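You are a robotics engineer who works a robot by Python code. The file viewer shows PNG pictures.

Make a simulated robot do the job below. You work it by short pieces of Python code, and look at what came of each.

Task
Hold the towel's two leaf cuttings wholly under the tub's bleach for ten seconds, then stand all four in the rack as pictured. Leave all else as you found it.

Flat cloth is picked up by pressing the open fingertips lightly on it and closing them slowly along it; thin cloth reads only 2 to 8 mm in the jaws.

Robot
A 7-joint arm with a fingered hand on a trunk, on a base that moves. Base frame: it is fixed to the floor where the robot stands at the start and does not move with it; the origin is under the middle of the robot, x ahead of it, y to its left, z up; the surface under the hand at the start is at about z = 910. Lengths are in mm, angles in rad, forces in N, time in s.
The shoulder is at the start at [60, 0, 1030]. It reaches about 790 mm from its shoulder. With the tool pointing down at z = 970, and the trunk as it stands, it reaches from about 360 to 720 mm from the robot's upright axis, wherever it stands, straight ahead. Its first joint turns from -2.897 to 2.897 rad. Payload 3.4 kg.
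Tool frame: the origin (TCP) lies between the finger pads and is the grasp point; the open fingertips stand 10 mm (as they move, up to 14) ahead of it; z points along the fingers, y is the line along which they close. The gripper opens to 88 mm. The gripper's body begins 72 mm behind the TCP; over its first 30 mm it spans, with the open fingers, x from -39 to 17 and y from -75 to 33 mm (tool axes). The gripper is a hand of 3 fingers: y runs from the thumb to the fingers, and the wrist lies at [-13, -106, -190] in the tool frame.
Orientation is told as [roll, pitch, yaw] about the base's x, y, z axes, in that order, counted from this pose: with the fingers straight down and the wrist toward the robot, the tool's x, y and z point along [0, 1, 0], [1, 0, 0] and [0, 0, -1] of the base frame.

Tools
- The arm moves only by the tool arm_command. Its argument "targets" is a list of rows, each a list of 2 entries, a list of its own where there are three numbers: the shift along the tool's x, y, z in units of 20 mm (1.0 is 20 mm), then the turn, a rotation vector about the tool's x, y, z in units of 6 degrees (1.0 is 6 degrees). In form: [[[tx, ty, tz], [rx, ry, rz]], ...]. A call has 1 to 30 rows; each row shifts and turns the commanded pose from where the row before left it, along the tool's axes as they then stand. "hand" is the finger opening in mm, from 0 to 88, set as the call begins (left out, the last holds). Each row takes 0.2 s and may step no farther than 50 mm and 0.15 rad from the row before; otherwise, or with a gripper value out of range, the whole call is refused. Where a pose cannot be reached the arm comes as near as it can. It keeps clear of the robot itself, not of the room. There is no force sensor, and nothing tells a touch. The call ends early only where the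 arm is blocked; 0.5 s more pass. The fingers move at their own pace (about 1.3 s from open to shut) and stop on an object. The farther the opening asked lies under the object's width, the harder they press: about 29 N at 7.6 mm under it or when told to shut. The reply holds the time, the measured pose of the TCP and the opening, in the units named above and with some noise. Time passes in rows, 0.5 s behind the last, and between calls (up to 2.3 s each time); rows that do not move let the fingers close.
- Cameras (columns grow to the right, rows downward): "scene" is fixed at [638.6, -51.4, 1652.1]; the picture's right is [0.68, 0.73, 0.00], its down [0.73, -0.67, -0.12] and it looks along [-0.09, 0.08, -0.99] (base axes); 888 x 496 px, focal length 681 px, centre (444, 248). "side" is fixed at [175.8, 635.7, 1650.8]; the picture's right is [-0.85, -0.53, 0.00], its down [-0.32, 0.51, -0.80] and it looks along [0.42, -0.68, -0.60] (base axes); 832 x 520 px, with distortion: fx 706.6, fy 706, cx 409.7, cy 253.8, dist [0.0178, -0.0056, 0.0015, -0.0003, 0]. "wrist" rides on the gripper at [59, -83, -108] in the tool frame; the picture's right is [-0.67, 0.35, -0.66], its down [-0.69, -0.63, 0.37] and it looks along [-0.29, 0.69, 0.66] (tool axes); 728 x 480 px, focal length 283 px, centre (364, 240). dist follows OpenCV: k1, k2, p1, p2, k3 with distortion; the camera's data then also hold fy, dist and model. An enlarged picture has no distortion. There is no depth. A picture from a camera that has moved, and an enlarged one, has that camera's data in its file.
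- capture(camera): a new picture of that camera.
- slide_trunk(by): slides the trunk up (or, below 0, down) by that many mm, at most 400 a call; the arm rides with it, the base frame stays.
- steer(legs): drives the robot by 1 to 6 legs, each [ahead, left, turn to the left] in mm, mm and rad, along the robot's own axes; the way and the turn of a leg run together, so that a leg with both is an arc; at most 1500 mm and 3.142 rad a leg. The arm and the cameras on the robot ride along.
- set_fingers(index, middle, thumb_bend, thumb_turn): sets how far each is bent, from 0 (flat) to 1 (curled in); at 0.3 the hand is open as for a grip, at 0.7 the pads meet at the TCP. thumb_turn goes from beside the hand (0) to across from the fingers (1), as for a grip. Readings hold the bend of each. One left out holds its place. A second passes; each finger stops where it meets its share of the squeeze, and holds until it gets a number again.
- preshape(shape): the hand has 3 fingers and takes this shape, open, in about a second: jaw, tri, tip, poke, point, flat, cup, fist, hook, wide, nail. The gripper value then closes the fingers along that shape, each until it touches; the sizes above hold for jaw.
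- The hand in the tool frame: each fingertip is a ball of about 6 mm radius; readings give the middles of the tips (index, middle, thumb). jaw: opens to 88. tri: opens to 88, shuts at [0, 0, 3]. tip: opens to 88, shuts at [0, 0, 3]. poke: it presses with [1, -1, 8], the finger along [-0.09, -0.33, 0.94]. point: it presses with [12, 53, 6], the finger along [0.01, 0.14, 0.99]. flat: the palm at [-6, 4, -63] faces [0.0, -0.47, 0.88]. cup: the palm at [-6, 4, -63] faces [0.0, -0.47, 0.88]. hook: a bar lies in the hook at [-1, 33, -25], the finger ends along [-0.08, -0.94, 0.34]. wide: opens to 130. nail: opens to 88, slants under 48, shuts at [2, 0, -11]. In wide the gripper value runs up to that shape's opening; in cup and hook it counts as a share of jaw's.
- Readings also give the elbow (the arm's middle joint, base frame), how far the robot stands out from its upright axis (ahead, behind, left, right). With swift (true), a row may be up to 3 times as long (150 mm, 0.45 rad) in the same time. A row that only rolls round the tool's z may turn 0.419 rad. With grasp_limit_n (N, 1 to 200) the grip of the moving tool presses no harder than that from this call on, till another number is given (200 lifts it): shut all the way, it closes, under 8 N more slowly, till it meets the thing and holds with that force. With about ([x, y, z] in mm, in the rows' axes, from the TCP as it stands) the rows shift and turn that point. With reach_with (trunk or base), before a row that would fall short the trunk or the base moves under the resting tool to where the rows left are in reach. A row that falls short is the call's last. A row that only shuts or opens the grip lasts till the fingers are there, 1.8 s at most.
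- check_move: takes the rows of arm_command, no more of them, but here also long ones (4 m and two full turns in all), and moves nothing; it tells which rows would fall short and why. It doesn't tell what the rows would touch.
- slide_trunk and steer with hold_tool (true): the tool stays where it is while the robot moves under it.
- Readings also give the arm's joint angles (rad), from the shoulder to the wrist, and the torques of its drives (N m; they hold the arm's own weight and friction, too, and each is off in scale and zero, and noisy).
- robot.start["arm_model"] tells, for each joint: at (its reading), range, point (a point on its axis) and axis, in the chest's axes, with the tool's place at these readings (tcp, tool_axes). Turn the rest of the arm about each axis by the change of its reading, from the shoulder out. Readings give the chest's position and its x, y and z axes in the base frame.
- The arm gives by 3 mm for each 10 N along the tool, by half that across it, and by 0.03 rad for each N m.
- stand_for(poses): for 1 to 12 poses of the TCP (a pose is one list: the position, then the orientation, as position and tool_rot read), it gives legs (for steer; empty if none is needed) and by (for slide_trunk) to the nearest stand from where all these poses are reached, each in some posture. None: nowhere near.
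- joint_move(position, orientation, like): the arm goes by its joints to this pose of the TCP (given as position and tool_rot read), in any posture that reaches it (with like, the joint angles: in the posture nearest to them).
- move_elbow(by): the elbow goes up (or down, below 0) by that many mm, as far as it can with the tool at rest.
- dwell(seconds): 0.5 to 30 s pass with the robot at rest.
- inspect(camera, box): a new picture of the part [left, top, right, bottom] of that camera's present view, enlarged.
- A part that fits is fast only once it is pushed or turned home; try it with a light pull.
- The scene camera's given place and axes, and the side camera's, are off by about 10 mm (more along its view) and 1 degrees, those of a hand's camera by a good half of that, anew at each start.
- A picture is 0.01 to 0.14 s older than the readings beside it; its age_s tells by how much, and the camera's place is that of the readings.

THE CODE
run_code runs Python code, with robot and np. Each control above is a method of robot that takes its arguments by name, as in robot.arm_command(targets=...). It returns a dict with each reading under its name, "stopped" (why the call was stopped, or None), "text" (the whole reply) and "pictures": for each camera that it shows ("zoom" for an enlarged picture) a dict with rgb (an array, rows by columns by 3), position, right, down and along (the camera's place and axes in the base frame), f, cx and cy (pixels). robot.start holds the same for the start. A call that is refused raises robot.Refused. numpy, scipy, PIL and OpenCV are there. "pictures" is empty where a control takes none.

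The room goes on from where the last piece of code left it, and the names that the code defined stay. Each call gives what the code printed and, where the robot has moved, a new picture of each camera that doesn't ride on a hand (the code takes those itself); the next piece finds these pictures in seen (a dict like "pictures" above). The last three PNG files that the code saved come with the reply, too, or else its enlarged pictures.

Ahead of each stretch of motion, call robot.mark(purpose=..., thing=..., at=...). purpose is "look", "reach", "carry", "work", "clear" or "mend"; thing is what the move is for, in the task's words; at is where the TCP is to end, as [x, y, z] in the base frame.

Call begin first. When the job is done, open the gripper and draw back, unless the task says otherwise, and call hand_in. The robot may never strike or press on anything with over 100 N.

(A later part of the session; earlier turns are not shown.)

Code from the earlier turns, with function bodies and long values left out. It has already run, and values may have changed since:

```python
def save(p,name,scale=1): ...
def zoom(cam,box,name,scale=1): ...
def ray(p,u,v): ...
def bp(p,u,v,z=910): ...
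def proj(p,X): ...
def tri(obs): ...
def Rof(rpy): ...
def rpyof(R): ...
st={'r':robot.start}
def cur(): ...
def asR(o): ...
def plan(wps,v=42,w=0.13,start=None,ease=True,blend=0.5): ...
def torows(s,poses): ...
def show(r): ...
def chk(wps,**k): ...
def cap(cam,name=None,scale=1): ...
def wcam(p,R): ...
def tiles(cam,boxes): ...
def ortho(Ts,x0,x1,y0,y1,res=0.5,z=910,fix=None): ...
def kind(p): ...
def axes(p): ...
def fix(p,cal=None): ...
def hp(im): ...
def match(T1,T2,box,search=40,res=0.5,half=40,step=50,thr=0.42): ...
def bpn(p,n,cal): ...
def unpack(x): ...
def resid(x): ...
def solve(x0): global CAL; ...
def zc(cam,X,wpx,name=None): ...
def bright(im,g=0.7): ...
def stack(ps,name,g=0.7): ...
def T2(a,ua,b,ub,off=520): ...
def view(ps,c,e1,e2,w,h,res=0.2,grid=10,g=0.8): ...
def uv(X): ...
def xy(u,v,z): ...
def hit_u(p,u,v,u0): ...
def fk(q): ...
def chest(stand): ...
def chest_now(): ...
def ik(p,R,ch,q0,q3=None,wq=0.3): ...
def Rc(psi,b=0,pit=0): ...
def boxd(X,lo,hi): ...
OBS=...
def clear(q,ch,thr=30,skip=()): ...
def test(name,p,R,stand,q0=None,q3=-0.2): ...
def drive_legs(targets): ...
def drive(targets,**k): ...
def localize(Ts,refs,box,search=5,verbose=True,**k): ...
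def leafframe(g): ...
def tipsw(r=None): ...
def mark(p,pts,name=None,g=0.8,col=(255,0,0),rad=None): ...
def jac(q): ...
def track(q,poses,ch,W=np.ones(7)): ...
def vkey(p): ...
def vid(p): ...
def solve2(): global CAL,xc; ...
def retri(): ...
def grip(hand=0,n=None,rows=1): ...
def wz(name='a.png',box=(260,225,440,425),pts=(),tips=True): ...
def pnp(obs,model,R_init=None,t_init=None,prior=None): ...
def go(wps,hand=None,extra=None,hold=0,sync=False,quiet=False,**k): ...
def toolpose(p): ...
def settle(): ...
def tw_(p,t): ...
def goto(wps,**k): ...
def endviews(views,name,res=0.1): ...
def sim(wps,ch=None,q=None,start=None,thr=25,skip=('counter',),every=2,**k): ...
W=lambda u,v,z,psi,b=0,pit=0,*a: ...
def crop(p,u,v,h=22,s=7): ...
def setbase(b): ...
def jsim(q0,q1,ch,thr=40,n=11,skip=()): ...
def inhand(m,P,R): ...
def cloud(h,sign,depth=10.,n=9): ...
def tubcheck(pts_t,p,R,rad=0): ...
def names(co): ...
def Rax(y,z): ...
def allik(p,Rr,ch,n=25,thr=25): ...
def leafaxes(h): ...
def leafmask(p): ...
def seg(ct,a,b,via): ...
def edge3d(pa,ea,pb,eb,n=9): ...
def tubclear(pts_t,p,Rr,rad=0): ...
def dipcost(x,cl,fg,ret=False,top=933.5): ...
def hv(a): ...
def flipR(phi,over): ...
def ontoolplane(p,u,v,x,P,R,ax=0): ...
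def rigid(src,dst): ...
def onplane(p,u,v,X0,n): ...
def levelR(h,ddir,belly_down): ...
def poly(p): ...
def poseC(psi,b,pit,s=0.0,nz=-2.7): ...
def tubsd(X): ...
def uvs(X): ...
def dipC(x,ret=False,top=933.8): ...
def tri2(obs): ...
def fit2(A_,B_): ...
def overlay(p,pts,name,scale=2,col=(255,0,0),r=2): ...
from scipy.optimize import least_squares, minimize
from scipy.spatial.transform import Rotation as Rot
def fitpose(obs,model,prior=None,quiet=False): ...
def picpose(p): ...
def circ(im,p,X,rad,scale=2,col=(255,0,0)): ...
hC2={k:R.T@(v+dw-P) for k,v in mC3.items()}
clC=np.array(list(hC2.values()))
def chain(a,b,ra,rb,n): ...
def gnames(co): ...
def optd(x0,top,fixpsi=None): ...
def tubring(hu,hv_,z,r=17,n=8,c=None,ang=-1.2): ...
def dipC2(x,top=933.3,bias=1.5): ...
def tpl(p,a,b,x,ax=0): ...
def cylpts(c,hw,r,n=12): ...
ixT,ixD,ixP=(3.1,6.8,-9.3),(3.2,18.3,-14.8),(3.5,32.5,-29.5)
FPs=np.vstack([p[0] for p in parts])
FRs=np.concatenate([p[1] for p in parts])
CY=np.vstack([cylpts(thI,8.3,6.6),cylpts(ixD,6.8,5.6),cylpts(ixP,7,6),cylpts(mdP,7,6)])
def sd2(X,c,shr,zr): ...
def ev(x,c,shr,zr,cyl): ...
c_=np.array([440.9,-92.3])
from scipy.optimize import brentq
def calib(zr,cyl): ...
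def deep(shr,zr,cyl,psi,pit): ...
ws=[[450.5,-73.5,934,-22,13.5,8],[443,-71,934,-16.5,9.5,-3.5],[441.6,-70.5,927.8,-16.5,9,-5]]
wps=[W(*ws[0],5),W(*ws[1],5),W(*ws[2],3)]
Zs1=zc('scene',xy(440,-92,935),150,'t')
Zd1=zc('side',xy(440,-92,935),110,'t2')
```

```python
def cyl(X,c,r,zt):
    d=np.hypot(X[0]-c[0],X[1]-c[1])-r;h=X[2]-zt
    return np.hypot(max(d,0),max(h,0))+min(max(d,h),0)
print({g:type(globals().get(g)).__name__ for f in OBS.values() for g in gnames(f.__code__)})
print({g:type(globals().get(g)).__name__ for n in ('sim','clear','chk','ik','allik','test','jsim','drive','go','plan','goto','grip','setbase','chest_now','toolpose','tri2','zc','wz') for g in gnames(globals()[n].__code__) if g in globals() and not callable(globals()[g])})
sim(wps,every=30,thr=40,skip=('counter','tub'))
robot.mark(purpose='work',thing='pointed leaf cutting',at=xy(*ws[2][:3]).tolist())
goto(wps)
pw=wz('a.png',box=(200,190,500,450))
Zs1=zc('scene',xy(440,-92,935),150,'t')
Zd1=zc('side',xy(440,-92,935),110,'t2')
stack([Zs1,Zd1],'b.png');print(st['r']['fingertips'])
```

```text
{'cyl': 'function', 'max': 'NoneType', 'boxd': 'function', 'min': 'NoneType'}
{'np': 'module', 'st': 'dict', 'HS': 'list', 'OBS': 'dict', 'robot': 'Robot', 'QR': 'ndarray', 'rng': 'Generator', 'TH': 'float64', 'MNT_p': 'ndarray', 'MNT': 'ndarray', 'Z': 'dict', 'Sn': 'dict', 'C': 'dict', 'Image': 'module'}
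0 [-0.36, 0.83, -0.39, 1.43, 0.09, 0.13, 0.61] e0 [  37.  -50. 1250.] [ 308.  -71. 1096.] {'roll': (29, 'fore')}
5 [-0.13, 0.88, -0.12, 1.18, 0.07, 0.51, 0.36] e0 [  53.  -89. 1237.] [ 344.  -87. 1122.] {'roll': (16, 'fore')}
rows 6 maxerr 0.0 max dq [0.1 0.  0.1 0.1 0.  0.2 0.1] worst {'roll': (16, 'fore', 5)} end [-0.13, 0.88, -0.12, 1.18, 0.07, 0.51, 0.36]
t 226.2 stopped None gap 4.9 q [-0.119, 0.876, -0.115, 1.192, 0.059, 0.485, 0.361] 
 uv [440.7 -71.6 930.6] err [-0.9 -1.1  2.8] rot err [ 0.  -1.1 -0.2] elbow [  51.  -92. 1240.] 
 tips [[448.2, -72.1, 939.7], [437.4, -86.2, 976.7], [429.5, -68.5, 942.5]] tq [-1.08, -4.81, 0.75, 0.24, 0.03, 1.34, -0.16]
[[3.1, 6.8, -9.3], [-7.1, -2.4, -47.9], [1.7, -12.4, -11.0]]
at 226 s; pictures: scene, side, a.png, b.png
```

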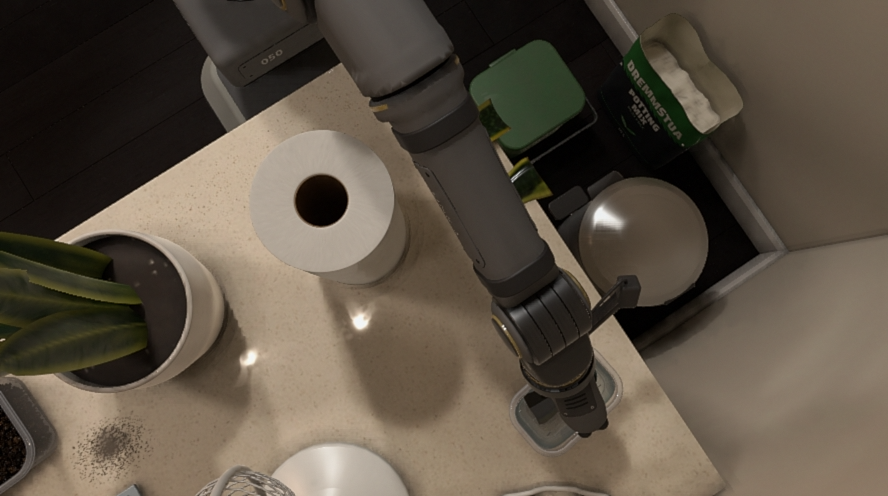

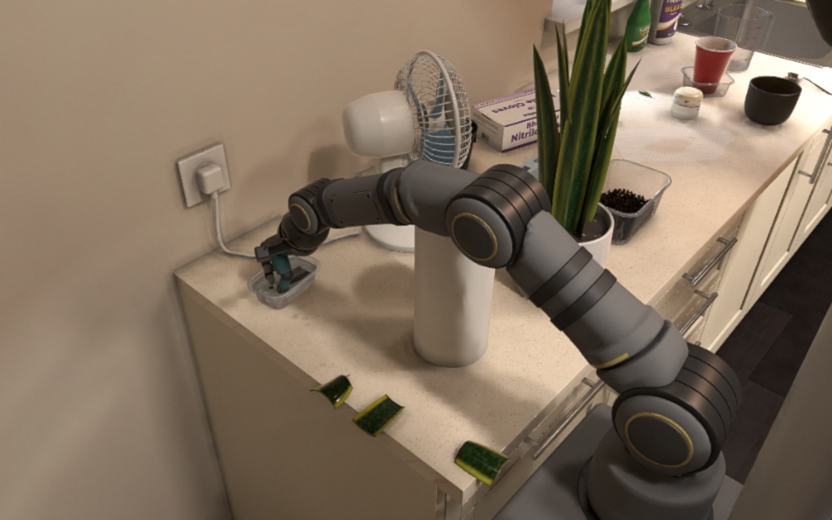

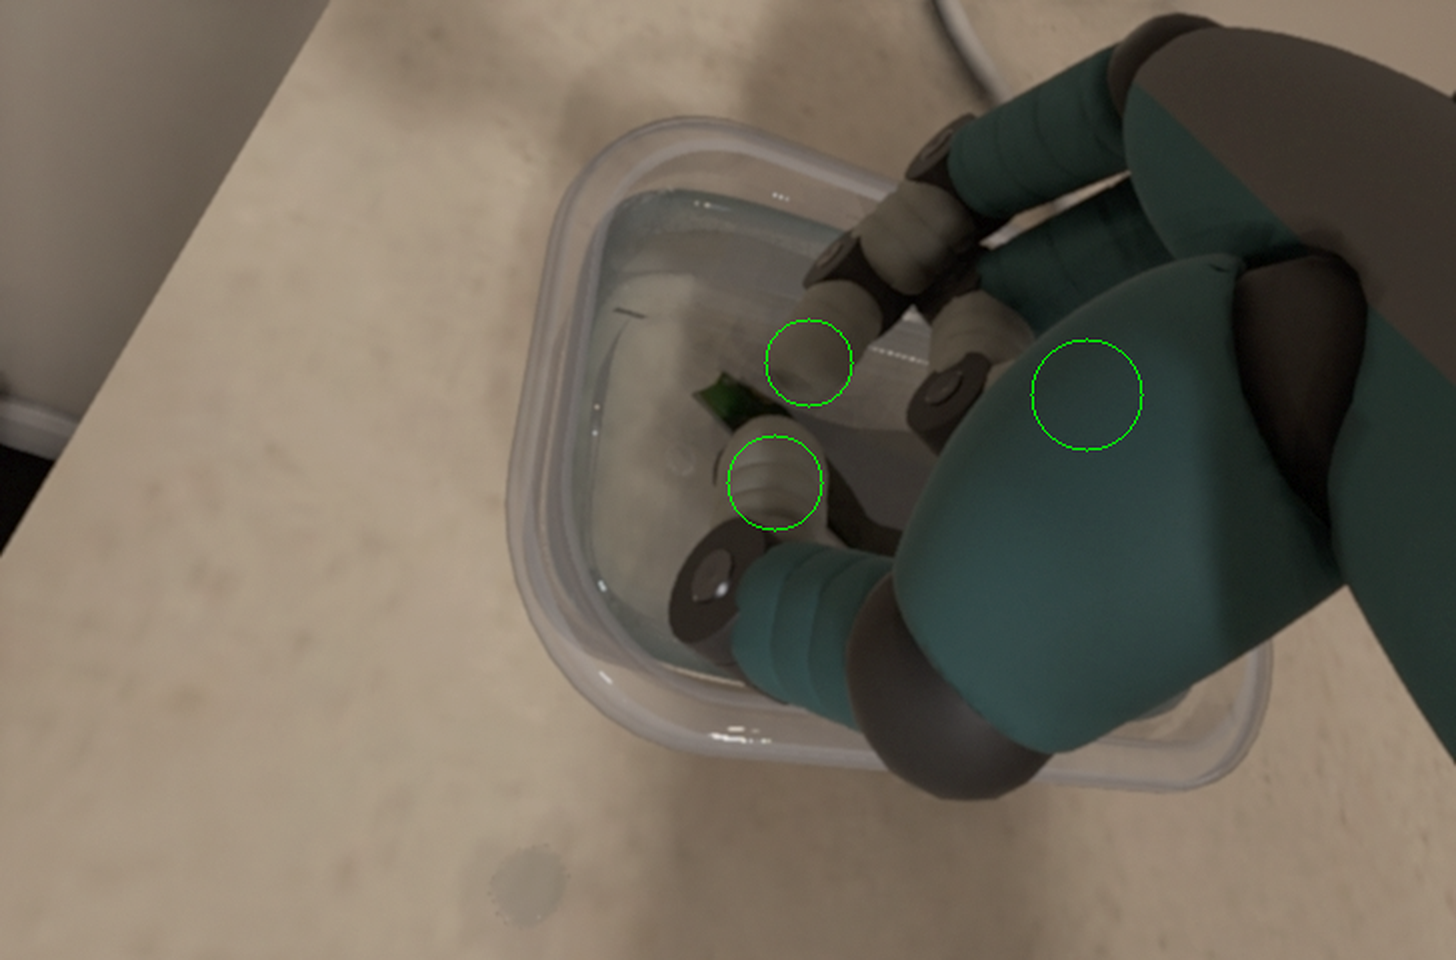

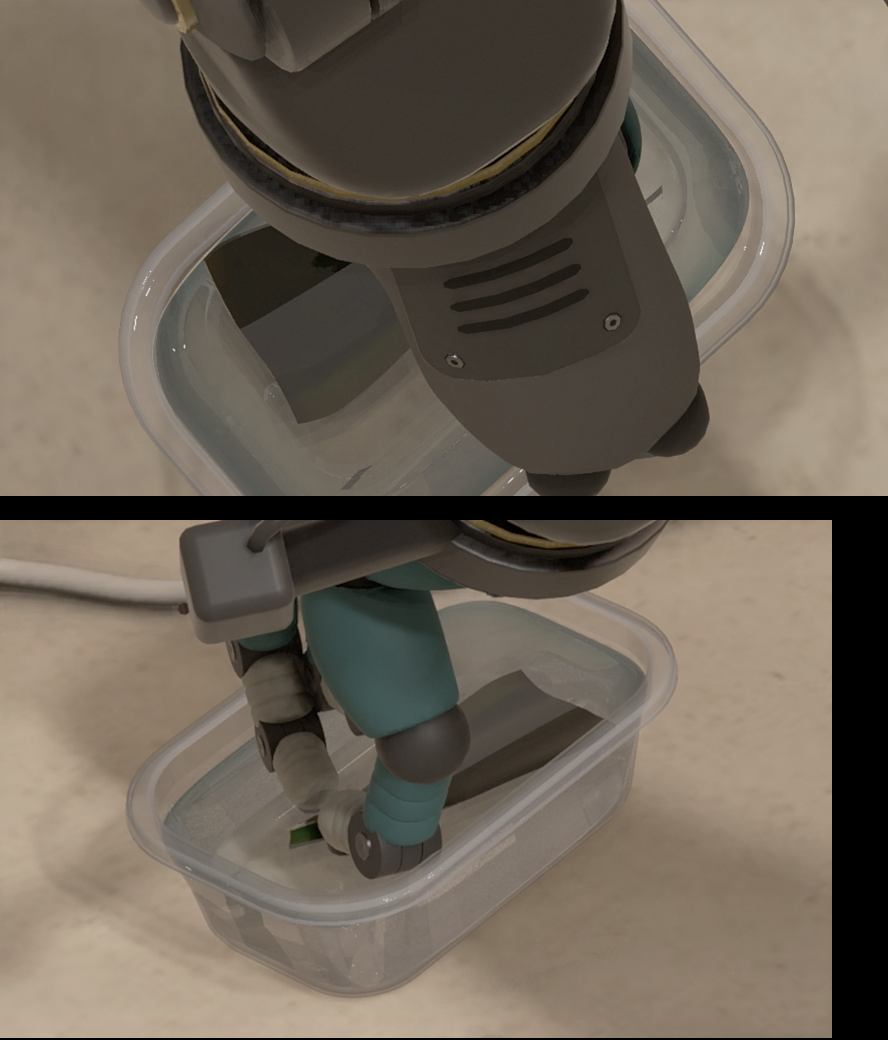

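```python
P,R=toolpose(pw)
m0={k:P+R@v for k,v in hC2.items()}
obs=[(Zs1,'bl',205,262),(Zs1,'br',298,424),(Zd1,'tl',290,326),(Zd1,'tr',291,309),(Zd1,'br',523,150)]
mC6=fitpose(obs,m0,prior=np.array([.01,.01,.01,.02,.02,.02]))
for k in ['bl','br','tl','tr','F9','N9','N4','F4','k4']: print(k,uv(mC6[k]),uv(m0[k]))
Zs3=zc('scene',xy(430,-120,935),70,'t4');Zd2=zc('side',xy(437,-90,936),70,'t3')
stack([Zs3,Zd2],'b.png')
pa=wz('a.png',box=(320,270,420,336),tips=False)
```

```text
res [-0.1, 0.1, -0.3, -0.2, 0.3, 0.1, -0.5, -0.0, -0.3, -0.1] shift [ 2.7 -1.6  2. ] rot deg [0.  7.5 3.3]
bl [ 417.9 -129.3  941.3] [ 413.2 -126.9  935.7]
br [ 450.5 -130.9  936.4] [ 446.1 -130.3  934.9]
tl [440.1 -59.3 936.6] [439.7 -58.2 935.7]
tr [444.8 -62.2 936.9] [444.1 -61.5 936.5]
F9 [443.7 -73.6 936.5] [442.5 -72.7 935.6]
N9 [433.1 -72.8 937.1] [431.9 -71.3 934.9]
N4 [ 421.1 -108.   939.6] [ 417.8 -105.8  934.9]
F4 [ 451.5 -107.6  932.8] [ 448.8 -107.1  932.1]
k4 [ 439.9 -107.7  932.4] [ 437.4 -106.5  930.2]
at 226 s; pictures: b.png, a.png
```

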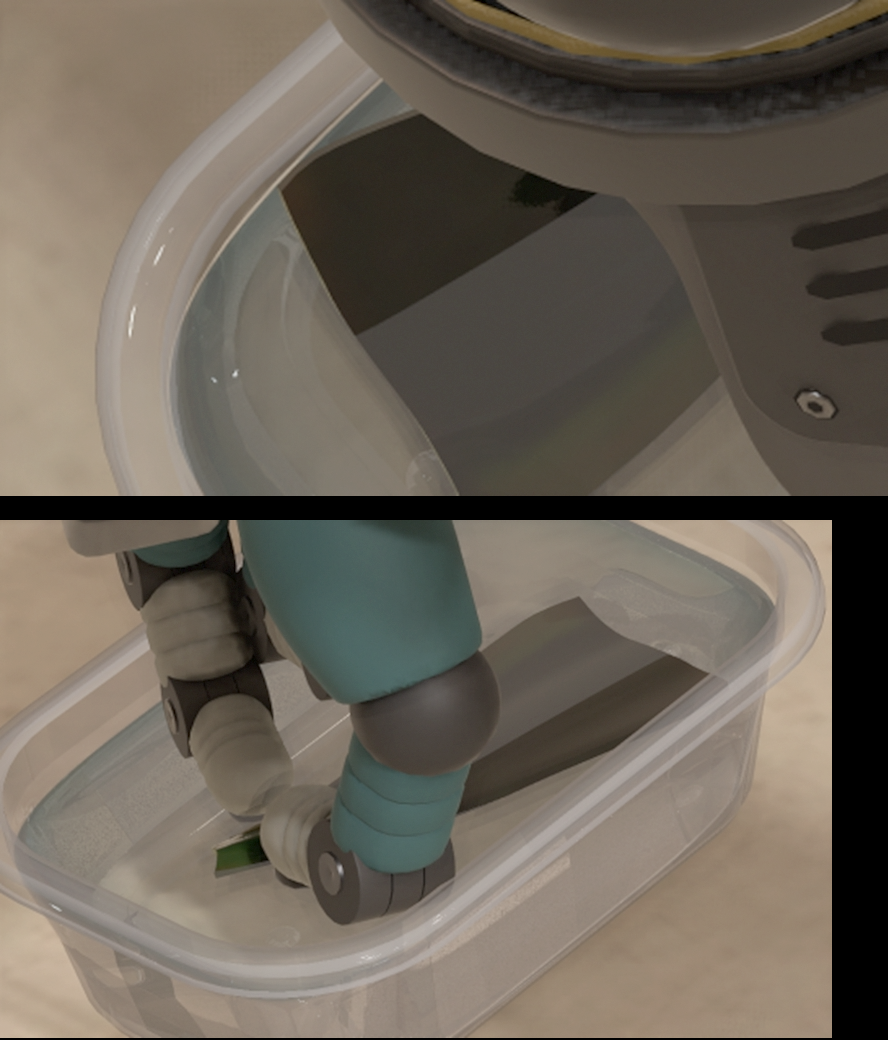

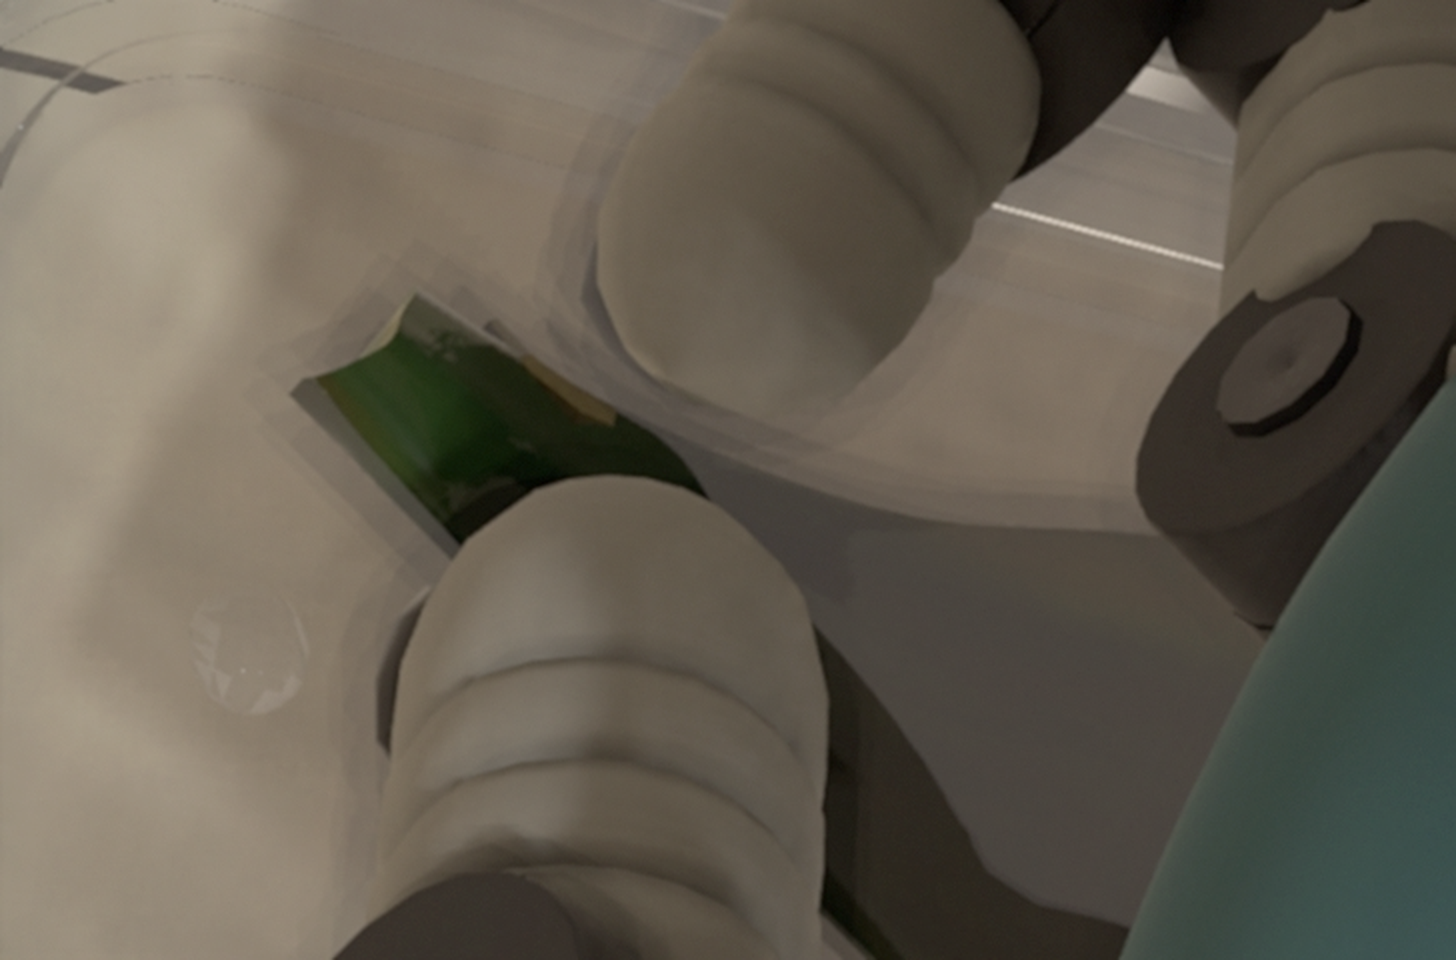

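```python
def tubfit(p,px,z=944):
    X=np.array([uv(bp(fix(p),a,b,z))[:2] for a,b in px])
    def fun(x):
        a=np.radians(x[2]);d=X-x[:2];du=d[:,0]*np.cos(a)+d[:,1]*np.sin(a);dv=-d[:,0]*np.sin(a)+d[:,1]*np.cos(a)
        qx=np.abs(du)-38.7+25;qy=np.abs(dv)-58.8+25
        return np.hypot(np.maximum(qx,0),np.maximum(qy,0))+np.minimum(np.maximum(qx,qy),0)-25
    s=least_squares(fun,[440,-92,0]);print(s.x.round(1),s.fun.round(1));return s.x
tb=tubfit(Zs1,[(120,350),(160,237),(228,183),(795,215),(775,300),(705,358),(660,3),(760,115),(178,494)])
im=overlay(Zs1,tubring(38.7,58.8,944,r=25,c=tb[:2],ang=tb[2]),'a.png',scale=2)
```

```text
[444.2 -94.3   7.3] [-0.8  0.6 -0.1 -0.   0.7 -0.7  0.3  0.8  1.9]
at 226 s; pictures: a.png
```

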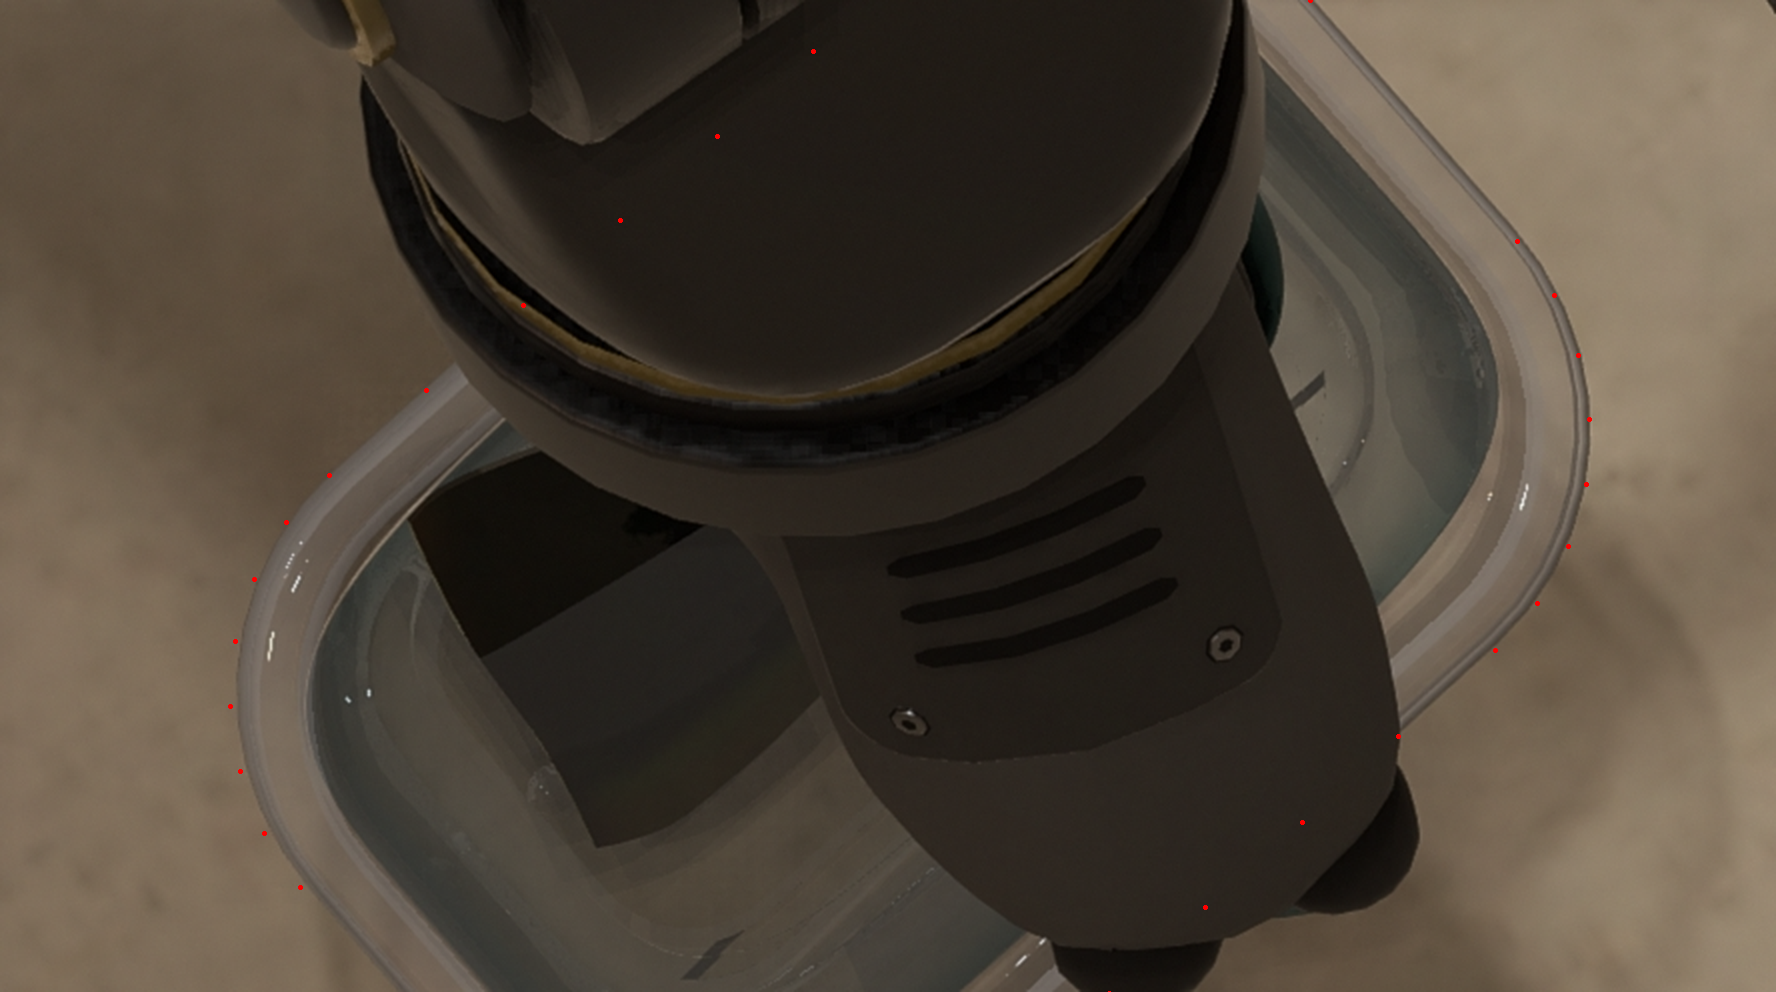

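```python
def sd3(X,tb,shr,zr):
    a=np.radians(tb[2]);d=X[:,:2]-tb[:2];du=d[:,0]*np.cos(a)+d[:,1]*np.sin(a);dv=-d[:,0]*np.sin(a)+d[:,1]*np.cos(a)
    z=np.minimum(X[:,2],zr);hu=np.interp(z,(913,936,944,946),(26,31.1,33.5,33.7))-shr;hw=np.interp(z,(913,936,944),(46.5,52.5,53.8))-shr;r=20
    qx=np.abs(du)-hu+r;qy=np.abs(dv)-hw+r
    ins=-(np.hypot(np.maximum(qx,0),np.maximum(qy,0))+np.minimum(np.maximum(qx,qy),0)-r)
    h=X[:,2]-zr
    return np.where(h>0,np.where(ins>0,np.hypot(ins,h),h),ins),du
def ev3(x,tb,shr,zr,cy,dr=0,cl=None,dth=0):
    p=xy(*x[:3]);Rr=Rc(*x[3:]);cl=clC if cl is None else cl
    Fq=FPs+np.where(FPs[:,1:2]<-10,np.array([0,dth,0]),0)
    L=uvs(p+cl@Rr.T);s,du=sd3(uvs(p+Fq@Rr.T),tb,shr,zr);s=s-FRs-dr
    if cy:
        s2,du2=sd3(uvs(p+(CY+np.where(CY[:,1:2]<-10,np.array([0,dth,0]),0))@Rr.T),tb,shr,zr);s=np.r_[s,s2-dr];du=np.r_[du,du2]
    return sd3(L,tb,0,zr)[0].min(),s[du<0].min(),s[du>0].min(),L[:,2].max(),L[:,2].min()
tb1=np.array([440.9,-92.3,-1.2])
for cy in (0,1):
  for zr in (944,946,948):
    for shr,dr in ((3,0),(0,3),(1.5,1.5)):
        e1=[np.round(ev3([u_,-73,932,-23.3,14,9.7],tb1,shr,zr,cy,dr,dth=0.5)[1:3],1).tolist() for u_ in (450.,)]
        e2=[np.round(ev3([u_,-72,931.3,-16.5,8,-5],tb,shr,zr,cy,dr,dth=1)[1:3],1).tolist() for u_ in (441.3,)]
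        print(cy,zr,shr,dr,e1,e2)
print(uv(P),np.degrees(Rot.from_matrix(Rc(-16.5,9,-5).T@R).as_rotvec()))
```

```text
0 944 3 0 [[-0.7, 3.5]] [[3.3, 2.6]]
0 944 0 3 [[-0.9, 3.1]] [[1.9, 1.7]]
0 944 1.5 1.5 [[-0.8, 3.3]] [[2.6, 2.2]]
0 946 3 0 [[-1.1, 2.6]] [[1.7, 1.4]]
0 946 0 3 [[-1.1, 2.2]] [[0.3, 0.5]]
0 946 1.5 1.5 [[-1.1, 2.5]] [[1.0, 0.9]]
0 948 3 0 [[-1.1, 1.6]] [[-0.0, -0.1]]
0 948 0 3 [[-1.6, 1.3]] [[-1.4, -1.0]]
0 948 1.5 1.5 [[-1.2, 1.4]] [[-0.8, -0.5]]
1 944 3 0 [[-3.3, 3.5]] [[2.9, 2.6]]
1 944 0 3 [[-3.3, 2.8]] [[0.3, 1.7]]
1 944 1.5 1.5 [[-3.3, 3.1]] [[1.4, 2.2]]
1 946 3 0 [[-3.3, 2.3]] [[0.9, 1.4]]
1 946 0 3 [[-3.3, 1.7]] [[-1.6, 0.5]]
1 946 1.5 1.5 [[-3.3, 2.0]] [[-0.4, 0.9]]
1 948 3 0 [[-3.3, 1.1]] [[-2.4, -0.1]]
1 948 0 3 [[-3.3, 0.9]] [[-2.9, -1.0]]
1 948 1.5 1.5 [[-3.3, 1.1]] [[-2.4, -0.5]]
[440.7 -71.6 930.6] [-0.9  0.5 -0. ]
at 226 s; pictures: none, as the robot has not moved
```

```python
def rotleaf(deg):
    c=np.array([0.,-3.3,-4.7]);return c+Rot.from_euler('z',deg,degrees=True).apply(clC-c)
def deep3(model,psi,pit,b,v=-72,cl=None):
    shr,zr,dr=model
    def zmin(u_):
        lo,hi=920,945
        for i in range(12):
            m=(lo+hi)/2;e=ev3([u_,v,m,psi,b,pit],tb,shr,zr,0,dr,cl,dth=1)
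            if min(e[1:3])<0: lo=m
            else: hi=m
        return hi
    us=np.arange(434,456,0.5);zs=[zmin(u_) for u_ in us];i=int(np.argmin(zs))
    return us[i],zs[i],ev3([us[i],v,zs[i],psi,b,pit],tb,shr,zr,0,dr,cl,dth=1)
for model in ((3,947.8,0),(0,946,3.4)):
    print(model)
    for psi,ing in ((-16.5,4),(-22,9),(-27,14),(-32,19)):
        cl=rotleaf(-ing)
        print(psi,ing,[(pit,float(u_),round(z_,1),round(e[0],1),round(e[3],1)) for pit in (-8,-3,2,7) for u_,z_,e in [deep3(model,psi,pit,9.5,cl=cl)]].__repr__().replace('np.float64',''))
print(rotleaf(-10)[0],clC[0])
```

```text
(3, 947.8, 0)
-16.5 4 [(-8, 438.5, 931.1, (-1.4), (937.1)), (-3, 443.5, 931.5, (2.3), (937.5)), (2, 447.5, 932.0, (5.2), (939.0)), (7, 450.0, 931.4, (6.3), (940.4))]
-22 9 [(-8, 439.0, 930.2, (-1.8), (936.4)), (-3, 444.0, 930.8, (2.1), (936.8)), (2, 447.5, 931.2, (4.6), (938.8)), (7, 450.0, 930.0, (5.7), (940.0))]
-27 14 [(-8, 439.5, 929.5, (-1.7), (935.9)), (-3, 444.5, 930.1, (2.4), (936.2)), (2, 448.0, 930.3, (5.0), (938.5)), (7, 450.5, 929.4, (6.2), (940.4))]
-32 19 [(-8, 440.5, 928.9, (-1.0), (935.4)), (-3, 445.5, 929.4, (3.3), (935.5)), (2, 449.0, 929.6, (6.0), (938.6)), (7, 452.0, 930.1, (8.1), (942.1))]
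(0, 946, 3.4)
-16.5 4 [(-8, 438.5, 931.3, (-1.4), (937.3)), (-3, 443.5, 931.6, (2.4), (937.6)), (2, 447.0, 931.9, (4.7), (938.9)), (7, 450.0, 931.2, (6.3), (940.2))]
-22 9 [(-8, 439.0, 930.4, (-1.8), (936.5)), (-3, 443.5, 930.6, (1.6), (936.6)), (2, 447.0, 930.1, (3.8), (937.7)), (7, 449.5, 929.2, (5.0), (939.1))]
-27 14 [(-8, 439.5, 929.4, (-1.7), (935.8)), (-3, 444.0, 929.2, (1.8), (935.3)), (2, 447.5, 929.2, (4.2), (937.4)), (7, 449.5, 927.6, (4.8), (938.6))]
-32 19 [(-8, 440.5, 928.4, (-1.1), (934.9)), (-3, 444.5, 928.0, (2.0), (934.2)), (2, 448.0, 927.9, (4.6), (936.8)), (7, 451.0, 928.2, (6.7), (940.2))]
[-59.7  -1.3 -14.3] [-59.1 -11.7 -14.3]
at 226 s; pictures: none, as the robot has not moved
```

```python
wps=[W(442.6,-73.5,927.6,-25,9,-4.7,1.5),W(443.2,-75.5,925.2,-31,9,-4.5,1.5)]
sim(wps,every=30,thr=40,skip=('counter','tub'))
robot.mark(purpose='work',thing='pointed leaf cutting',at=xy(443.2,-75.5,927).tolist())
goto(wps)
pw=wz('a.png',box=(260,225,440,425))
Zs1=zc('scene',xy(440,-92,935),150,'t')
Zd1=zc('side',xy(440,-92,935),110,'t2')
stack([Zs1,Zd1],'b.png');print(st['r']['fingertips'])
```

```text
0 [-0.14, 0.87, -0.14, 1.19, 0.06, 0.49, 0.4] e0 [  50.  -87. 1238.] [ 340.  -86. 1122.] {'roll': (17, 'fore')}
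5 [-0.29, 0.92, -0.33, 1.16, 0.04, 0.55, 0.71] e0 [  51.  -59. 1229.] [ 343.  -66. 1118.] {'roll': (34, 'fore')}
rows 6 maxerr 0.0 max dq [0.  0.  0.  0.  0.  0.  0.1] worst {'roll': (17, 'fore', 0)} end [-0.29, 0.92, -0.33, 1.16, 0.04, 0.55, 0.71]
t 227.9 stopped None gap 4.0 q [-0.288, 0.929, -0.332, 1.152, 0.03, 0.552, 0.709] 
 uv [443.3 -76.1 924.9] err [ 0.1 -0.6 -0.3] rot err [-0.4  0.3  0.5] elbow [  49.  -62. 1230.] 
 tips [[450.9, -78.2, 935.2], [437.2, -89.0, 971.3], [433.9, -71.8, 937.8]] tq [-0.2, -6.03, -0.54, -0.58, -0.03, 0.49, -0.09]
[[3.6, 6.8, -10.4], [-7.1, -2.4, -47.9], [0.9, -11.3, -12.1]]
at 228 s; pictures: scene, side, a.png, b.png
```

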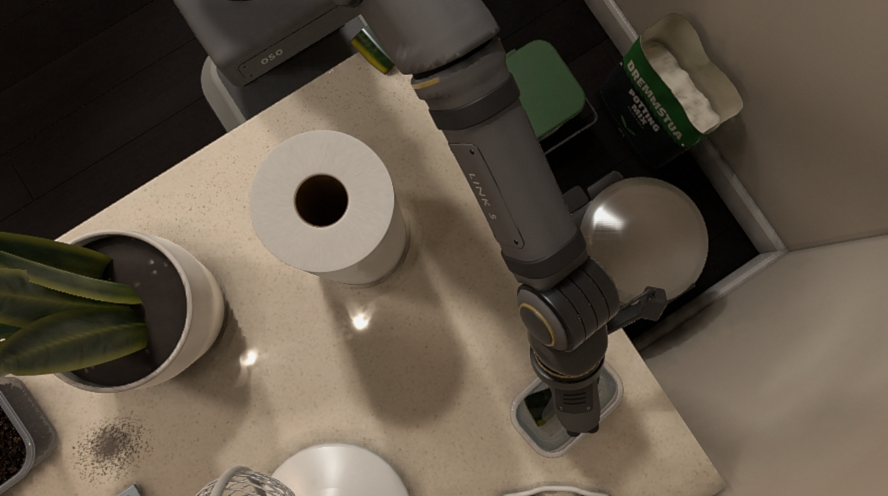

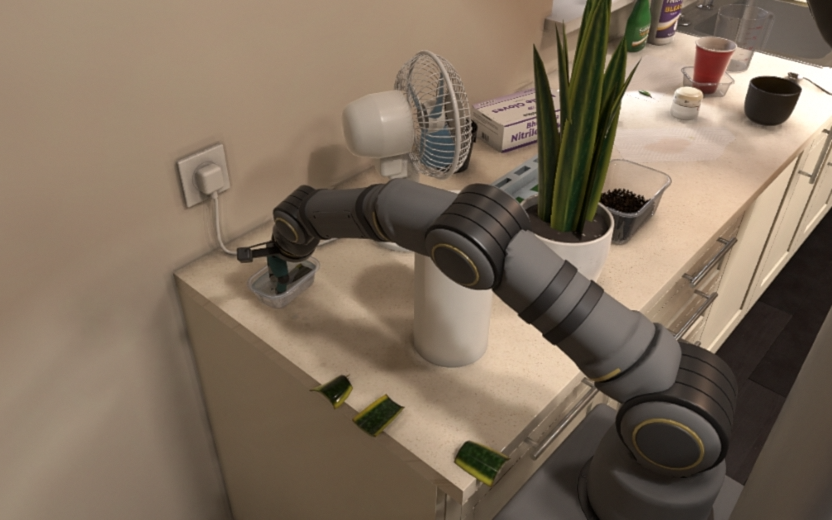

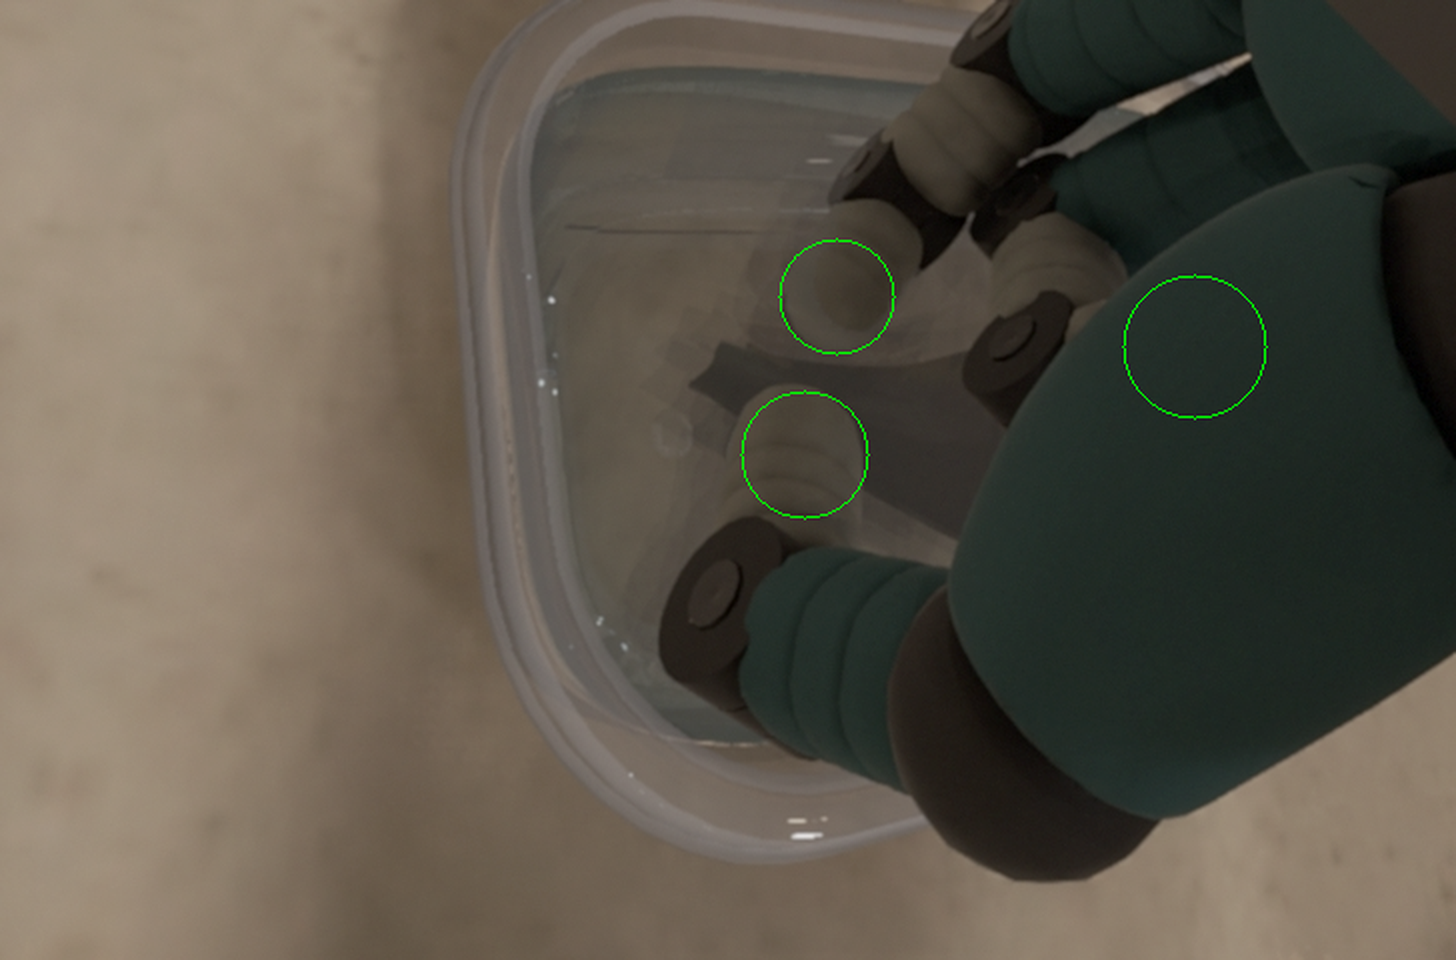

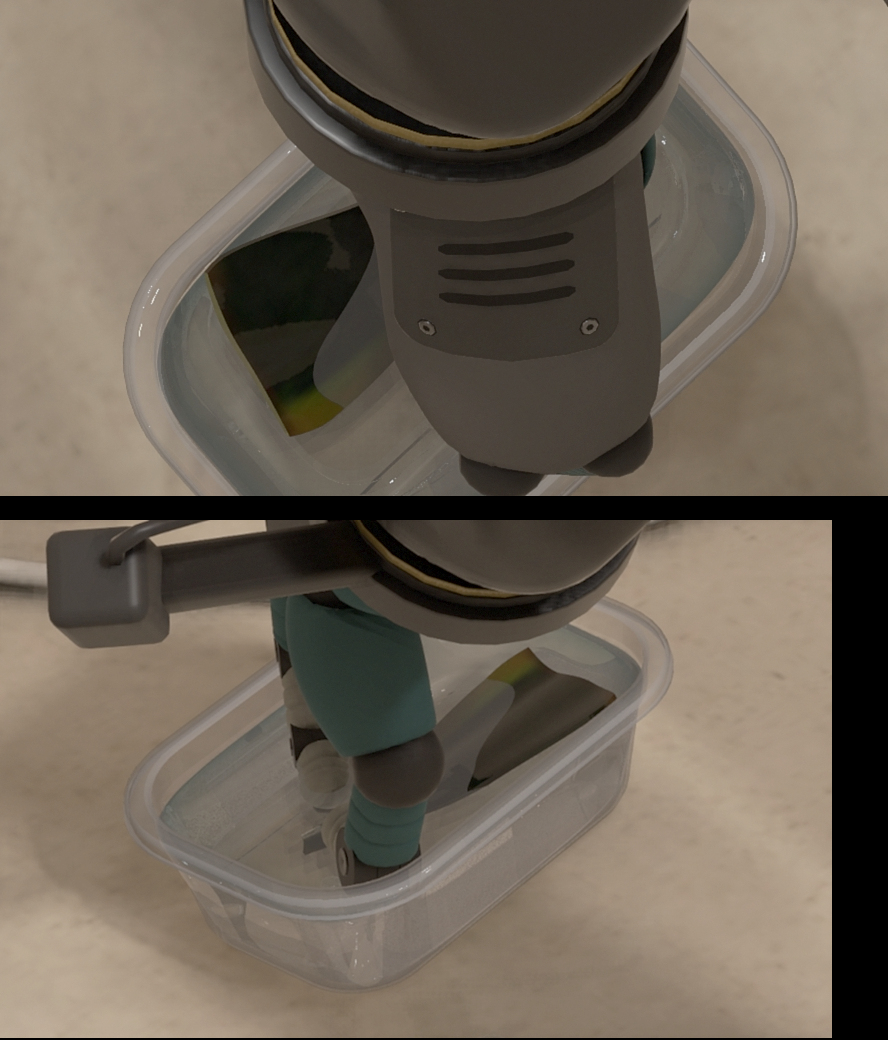

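```python
P,R=toolpose(pw)
m0={k:P+R@v for k,v in hC2.items()}
obs=[(Zs1,'bl',206,271),(Zs1,'br',290,436),(Zd1,'bl',617,177),(Zd1,'br',529,127),(Zd1,'tl',303,335),(Zd1,'tr',304,319),(pw,'tl',688/2,384/2),(pw,'tr',722/2,341/2)]
mC7=fitpose(obs,m0)
for k in ['bl','br','tl','tr','F9','N9','N4','F4','k4','k0']: print(k,uv(mC7[k]),(R.T@(mC7[k]-P)).round(1))
tb=tubfit(Zs1,[(123,355),(165,246),(290,145),(797,212),(778,295),(660,407),(690,42),(762,120),(178,487)])
hC3={k:R.T@(v-P) for k,v in mC7.items()};clC=np.array(list(hC3.values()))
x7=np.r_[uv(P),-31,9,-4.5]
print(np.degrees(Rot.from_matrix(Rc(-31,9,-4.5).T@R).as_rotvec()))
for model in ((3,947.8,0),(0,946,3.4),(2,946,0)):
    print(model,np.round(ev3(x7,tb,model[0],model[1],0,model[2],dth=2),1))
print('IP',uv(P+R@np.array([0.5,-31,-21.5])),'DIP',uv(P+R@np.array(ixD)))
```

```text
res [-0.7, 0.1, -0.3, -0.1, 0.1, -0.4, -0.1, -0.1, 0.2, 0.1, -0.7, -0.4, -0.2, 0.1, -0.7, -0.1] shift [ 5.2 -2.   7.7] rot deg [-5.4 10.8 16.1]
bl [ 418.  -130.7  946.9] [-55.9   3.6 -31. ]
br [ 450.5 -133.4  941.3] [-42.7  33.4 -25.7]
tl [440.6 -62.4 931.9] [11.4 -9.7 -4.6]
tr [445.3 -65.3 932.4] [11.4 -4.2 -5.6]
F9 [444.2 -76.6 933.6] [ 1.4  0.3 -8.7]
N9 [433.5 -75.6 934.4] [-3.  -9.4 -9.4]
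N4 [ 421.4 -109.9  942.1] [-37.3  -3.5 -22.8]
F4 [ 451.6 -110.9  934.5] [-24.   23.7 -15.2]
k4 [ 440.  -110.9  934.4] [-29.9  13.7 -15.2]
k0 [ 437.4 -133.1  938.1] [-49.6  22.2 -22.6]
[445.4 -94.3   8.4] [-0.4  0.7 -0.9 -0.1  0.1 -0.5  0.1  0.4  0.8]
[ 0.  -0.5 -0.4]
(3, 947.8, 0) [  0.7  -0.3  -1.  946.4 929.2]
(0, 946, 3.4) [  0.8   0.2  -1.  946.4 929.2]
(2, 946, 0) [  0.8   1.2   0.9 946.4 929.2]
IP [416.6 -63.9 948.5] DIP [460.6 -84.9 938.6]
at 228 s; pictures: none, as the robot has not moved
```

```python
mod=(0.5,946,2.4)
print(np.round(ev3(x7,tb,mod[0],mod[1],0,mod[2],dth=2),1))
def cost(x,lc=2.5):
    a,t,i,top,lo=ev3(x,tb,mod[0],mod[1],0,mod[2],dth=2)
    return top+5*max(0,-t)+5*max(0,-i)+5*max(0,lc-a)+5*max(0,916.5-lo)
res_=[]
for x0 in ([447,-74,926,-27,20,3],[449,-72,926,-30,22,8],[445,-76,926,-24,20,0]):
    x=np.array(x0,float)
    for it in range(5):
        s=minimize(cost,x,method='Nelder-Mead',options=dict(maxiter=1200,xatol=0.05,fatol=0.01,initial_simplex=x+np.vstack([np.zeros(6),np.diag([2,3,-1.5,3,3,3])])));x=s.x
    print(x.round(1),np.round(ev3(x,tb,mod[0],mod[1],0,mod[2],dth=2),1));res_.append(x)
    print({k:uv(xy(*x[:3])+Rc(*x[3:])@hC3[k]).round(1).tolist() for k in ('bl','br','tr','F9','N9')})
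```

```text
[  0.8   0.6  -0.3 946.4 929.2]
[448.  -72.9 924.8 -26.5  20.9   0.9] [  2.5   0.   -0.  934.  928.4]
{'bl': [422.5, -130.9, 933.8], 'br': [455.5, -131.7, 934.0], 'tr': [448.1, -63.2, 934.0], 'F9': [447.4, -74.6, 933.4], 'N9': [436.7, -74.1, 932.4]}
[449.8 -71.1 924.3 -26.7  22.5   3.6] [  2.6  -0.    0.  933.6 927.5]
{'bl': [422.7, -128.6, 931.7], 'br': [455.6, -130.1, 933.6], 'tr': [449.6, -61.4, 933.6], 'F9': [448.7, -72.8, 932.9], 'N9': [438.1, -72.1, 931.3]}
[447.5 -72.9 924.9 -26.4  20.7   0.1] [  2.5   0.    0.  934.2 928.5]
{'bl': [422.5, -131.2, 934.2], 'br': [455.5, -131.7, 933.9], 'tr': [447.6, -63.3, 934.2], 'F9': [447.0, -74.7, 933.5], 'N9': [436.3, -74.2, 932.7]}
at 228 s; pictures: none, as the robot has not moved
```

```python
ws=[[443.5,-75.5,929.5,-30,9,-4.5],[445.5,-74,929.5,-25.5,13,-2],[449.3,-72,928,-26.3,22.5,3.2],[449.5,-72,923.3,-26.5,22.5,3.2]]
for a,b in zip(ws,ws[1:]):
    for t in (0,.33,.66,1):
        x=np.array(a)*(1-t)+np.array(b)*t;print(np.round(ev3(x,tb,mod[0],mod[1],0,mod[2],dth=2),1),end=' ')
    print()
wps=[W(*ws[0],4),W(*ws[1],3),W(*ws[2],3),W(*ws[3],2.5)]
sim(wps,every=2,thr=40,skip=('counter','tub'))
```

```text
[  4.2   2.3   2.1 951.  933.8] [  4.5   1.9   1.9 949.7 933.9] [  5.1   1.6   1.8 948.3 934.1] [  6.2   1.3   1.5 946.9 934.2] 
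[  6.2   1.3   1.5 946.9 934.2] [  5.5   0.9   1.7 943.2 933.9] [  4.4   0.9   1.9 939.4 933.1] [  3.3   1.2   2.  937.3 931. ] 
[  3.3   1.2   2.  937.3 931. ] [  3.    0.5   1.2 935.7 929.5] [  2.6  -0.1   0.4 934.2 927.9] [  2.3  -0.5  -0.4 932.6 926.3] 
0 [-0.28, 0.92, -0.32, 1.15, 0.03, 0.55, 0.7] e0 [  51.  -60. 1229.] [ 344.  -67. 1120.] {'roll': (34, 'fore')}
2 [-0.2, 0.85, -0.22, 1.28, 0.08, 0.36, 0.58] e0 [  45.  -76. 1243.] [ 328.  -83. 1112.] {'roll': (20, 'fore')}
4 [-0.13, 0.81, -0.13, 1.41, 0.13, 0.14, 0.56] e0 [  41.  -88. 1252.] [ 309.  -94. 1091.] {'roll': (2, 'fore')}
6 [-0.14, 0.82, -0.14, 1.41, 0.13, 0.13, 0.57] e0 [  42.  -88. 1250.] [ 309.  -93. 1088.] {'roll': (2, 'fore')}
rows 7 maxerr 0.0 max dq [0.1 0.  0.1 0.1 0.  0.2 0.1] worst {'roll': (2, 'fore', 4)} end [-0.14, 0.82, -0.14, 1.41, 0.13, 0.13, 0.57]
at 228 s; pictures: none, as the robot has not moved
```

```python
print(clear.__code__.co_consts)
ps=robot.capture(camera='scene')['pictures']['scene'];fs=fix(ps)
c_l,el,wr=clear(np.array(st['r']['joint angles']),chest_now(),40,('counter','tub'));print(c_l,el,wr)
E,Wr=xy(*el),xy(*wr)
pts_=[E+(Wr-E)*t for t in np.linspace(0,1,11)]
im=overlay(ps,pts_+[xy(173.6+55*np.cos(a),-188+55*np.sin(a),1139) for a in np.linspace(0,6.28,30)],'a.png',scale=2)
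for X in pts_[::2]: circ(im,ps,X,30,col=(0,255,255))
im.crop((400,0,1400,992)).save('a.png')
```

```text
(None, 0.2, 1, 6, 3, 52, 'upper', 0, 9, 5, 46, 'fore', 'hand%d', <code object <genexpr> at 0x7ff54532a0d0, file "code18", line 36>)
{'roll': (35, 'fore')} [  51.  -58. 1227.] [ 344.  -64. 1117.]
at 228 s; pictures: a.png
```

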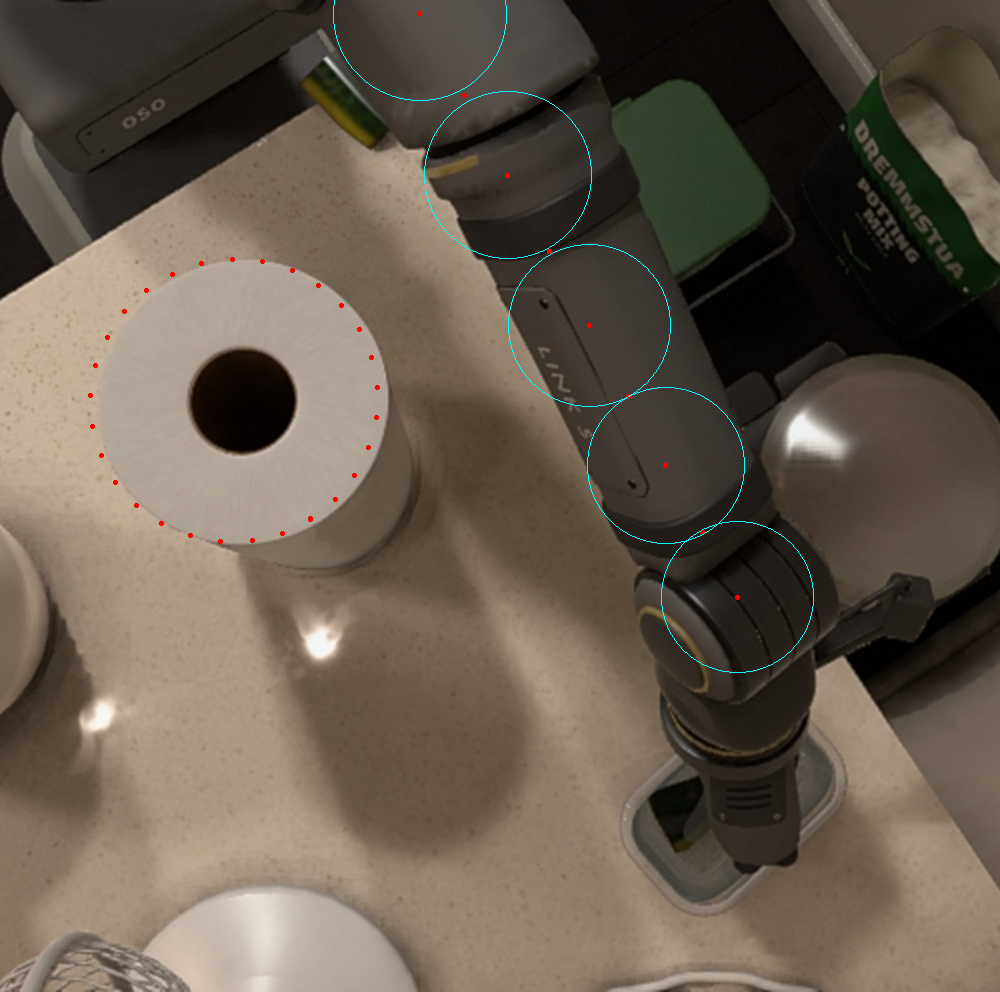

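```python
ws=[[443.5,-75.5,929.5,-30,9,-4.5],[445.5,-74,929.5,-25.8,13,-2],[449.3,-71.5,928,-26.6,22,3.0],[449.5,-71.5,923.3,-26.8,22,3.0]]
wps=[W(*ws[0],4),W(*ws[1],3),W(*ws[2],3),W(*ws[3],2.5)]
robot.mark(purpose='work',thing='pointed leaf cutting',at=xy(449.5,-71.5,924).tolist())
goto(wps)
pw=wz('a.png',box=(260,225,440,425))
Zs1=zc('scene',xy(440,-92,935),150,'t')
Zd1=zc('side',xy(440,-92,935),110,'t2')
stack([Zs1,Zd1],'b.png');print(st['r']['fingertips'])
```

```text
t 229.4 stopped None gap 4.7 q [-0.157, 0.829, -0.157, 1.4, 0.129, 0.157, 0.585] 
 uv [448.7 -70.  922.1] err [-0.8  1.5 -1.2] rot err [ 0.4  0.6 -0. ] elbow [  45.  -85. 1247.] 
 tips [[454.1, -73.5, 933.4], [433.8, -89.9, 963.8], [437.2, -66.5, 933.7]] tq [-0.84, -7.84, -0.16, -1.7, -0.07, 0.43, -0.13]
[[3.6, 6.8, -10.4], [-7.1, -2.4, -47.9], [2.4, -11.4, -11.9]]
at 229 s; pictures: scene, side, a.png, b.png
```

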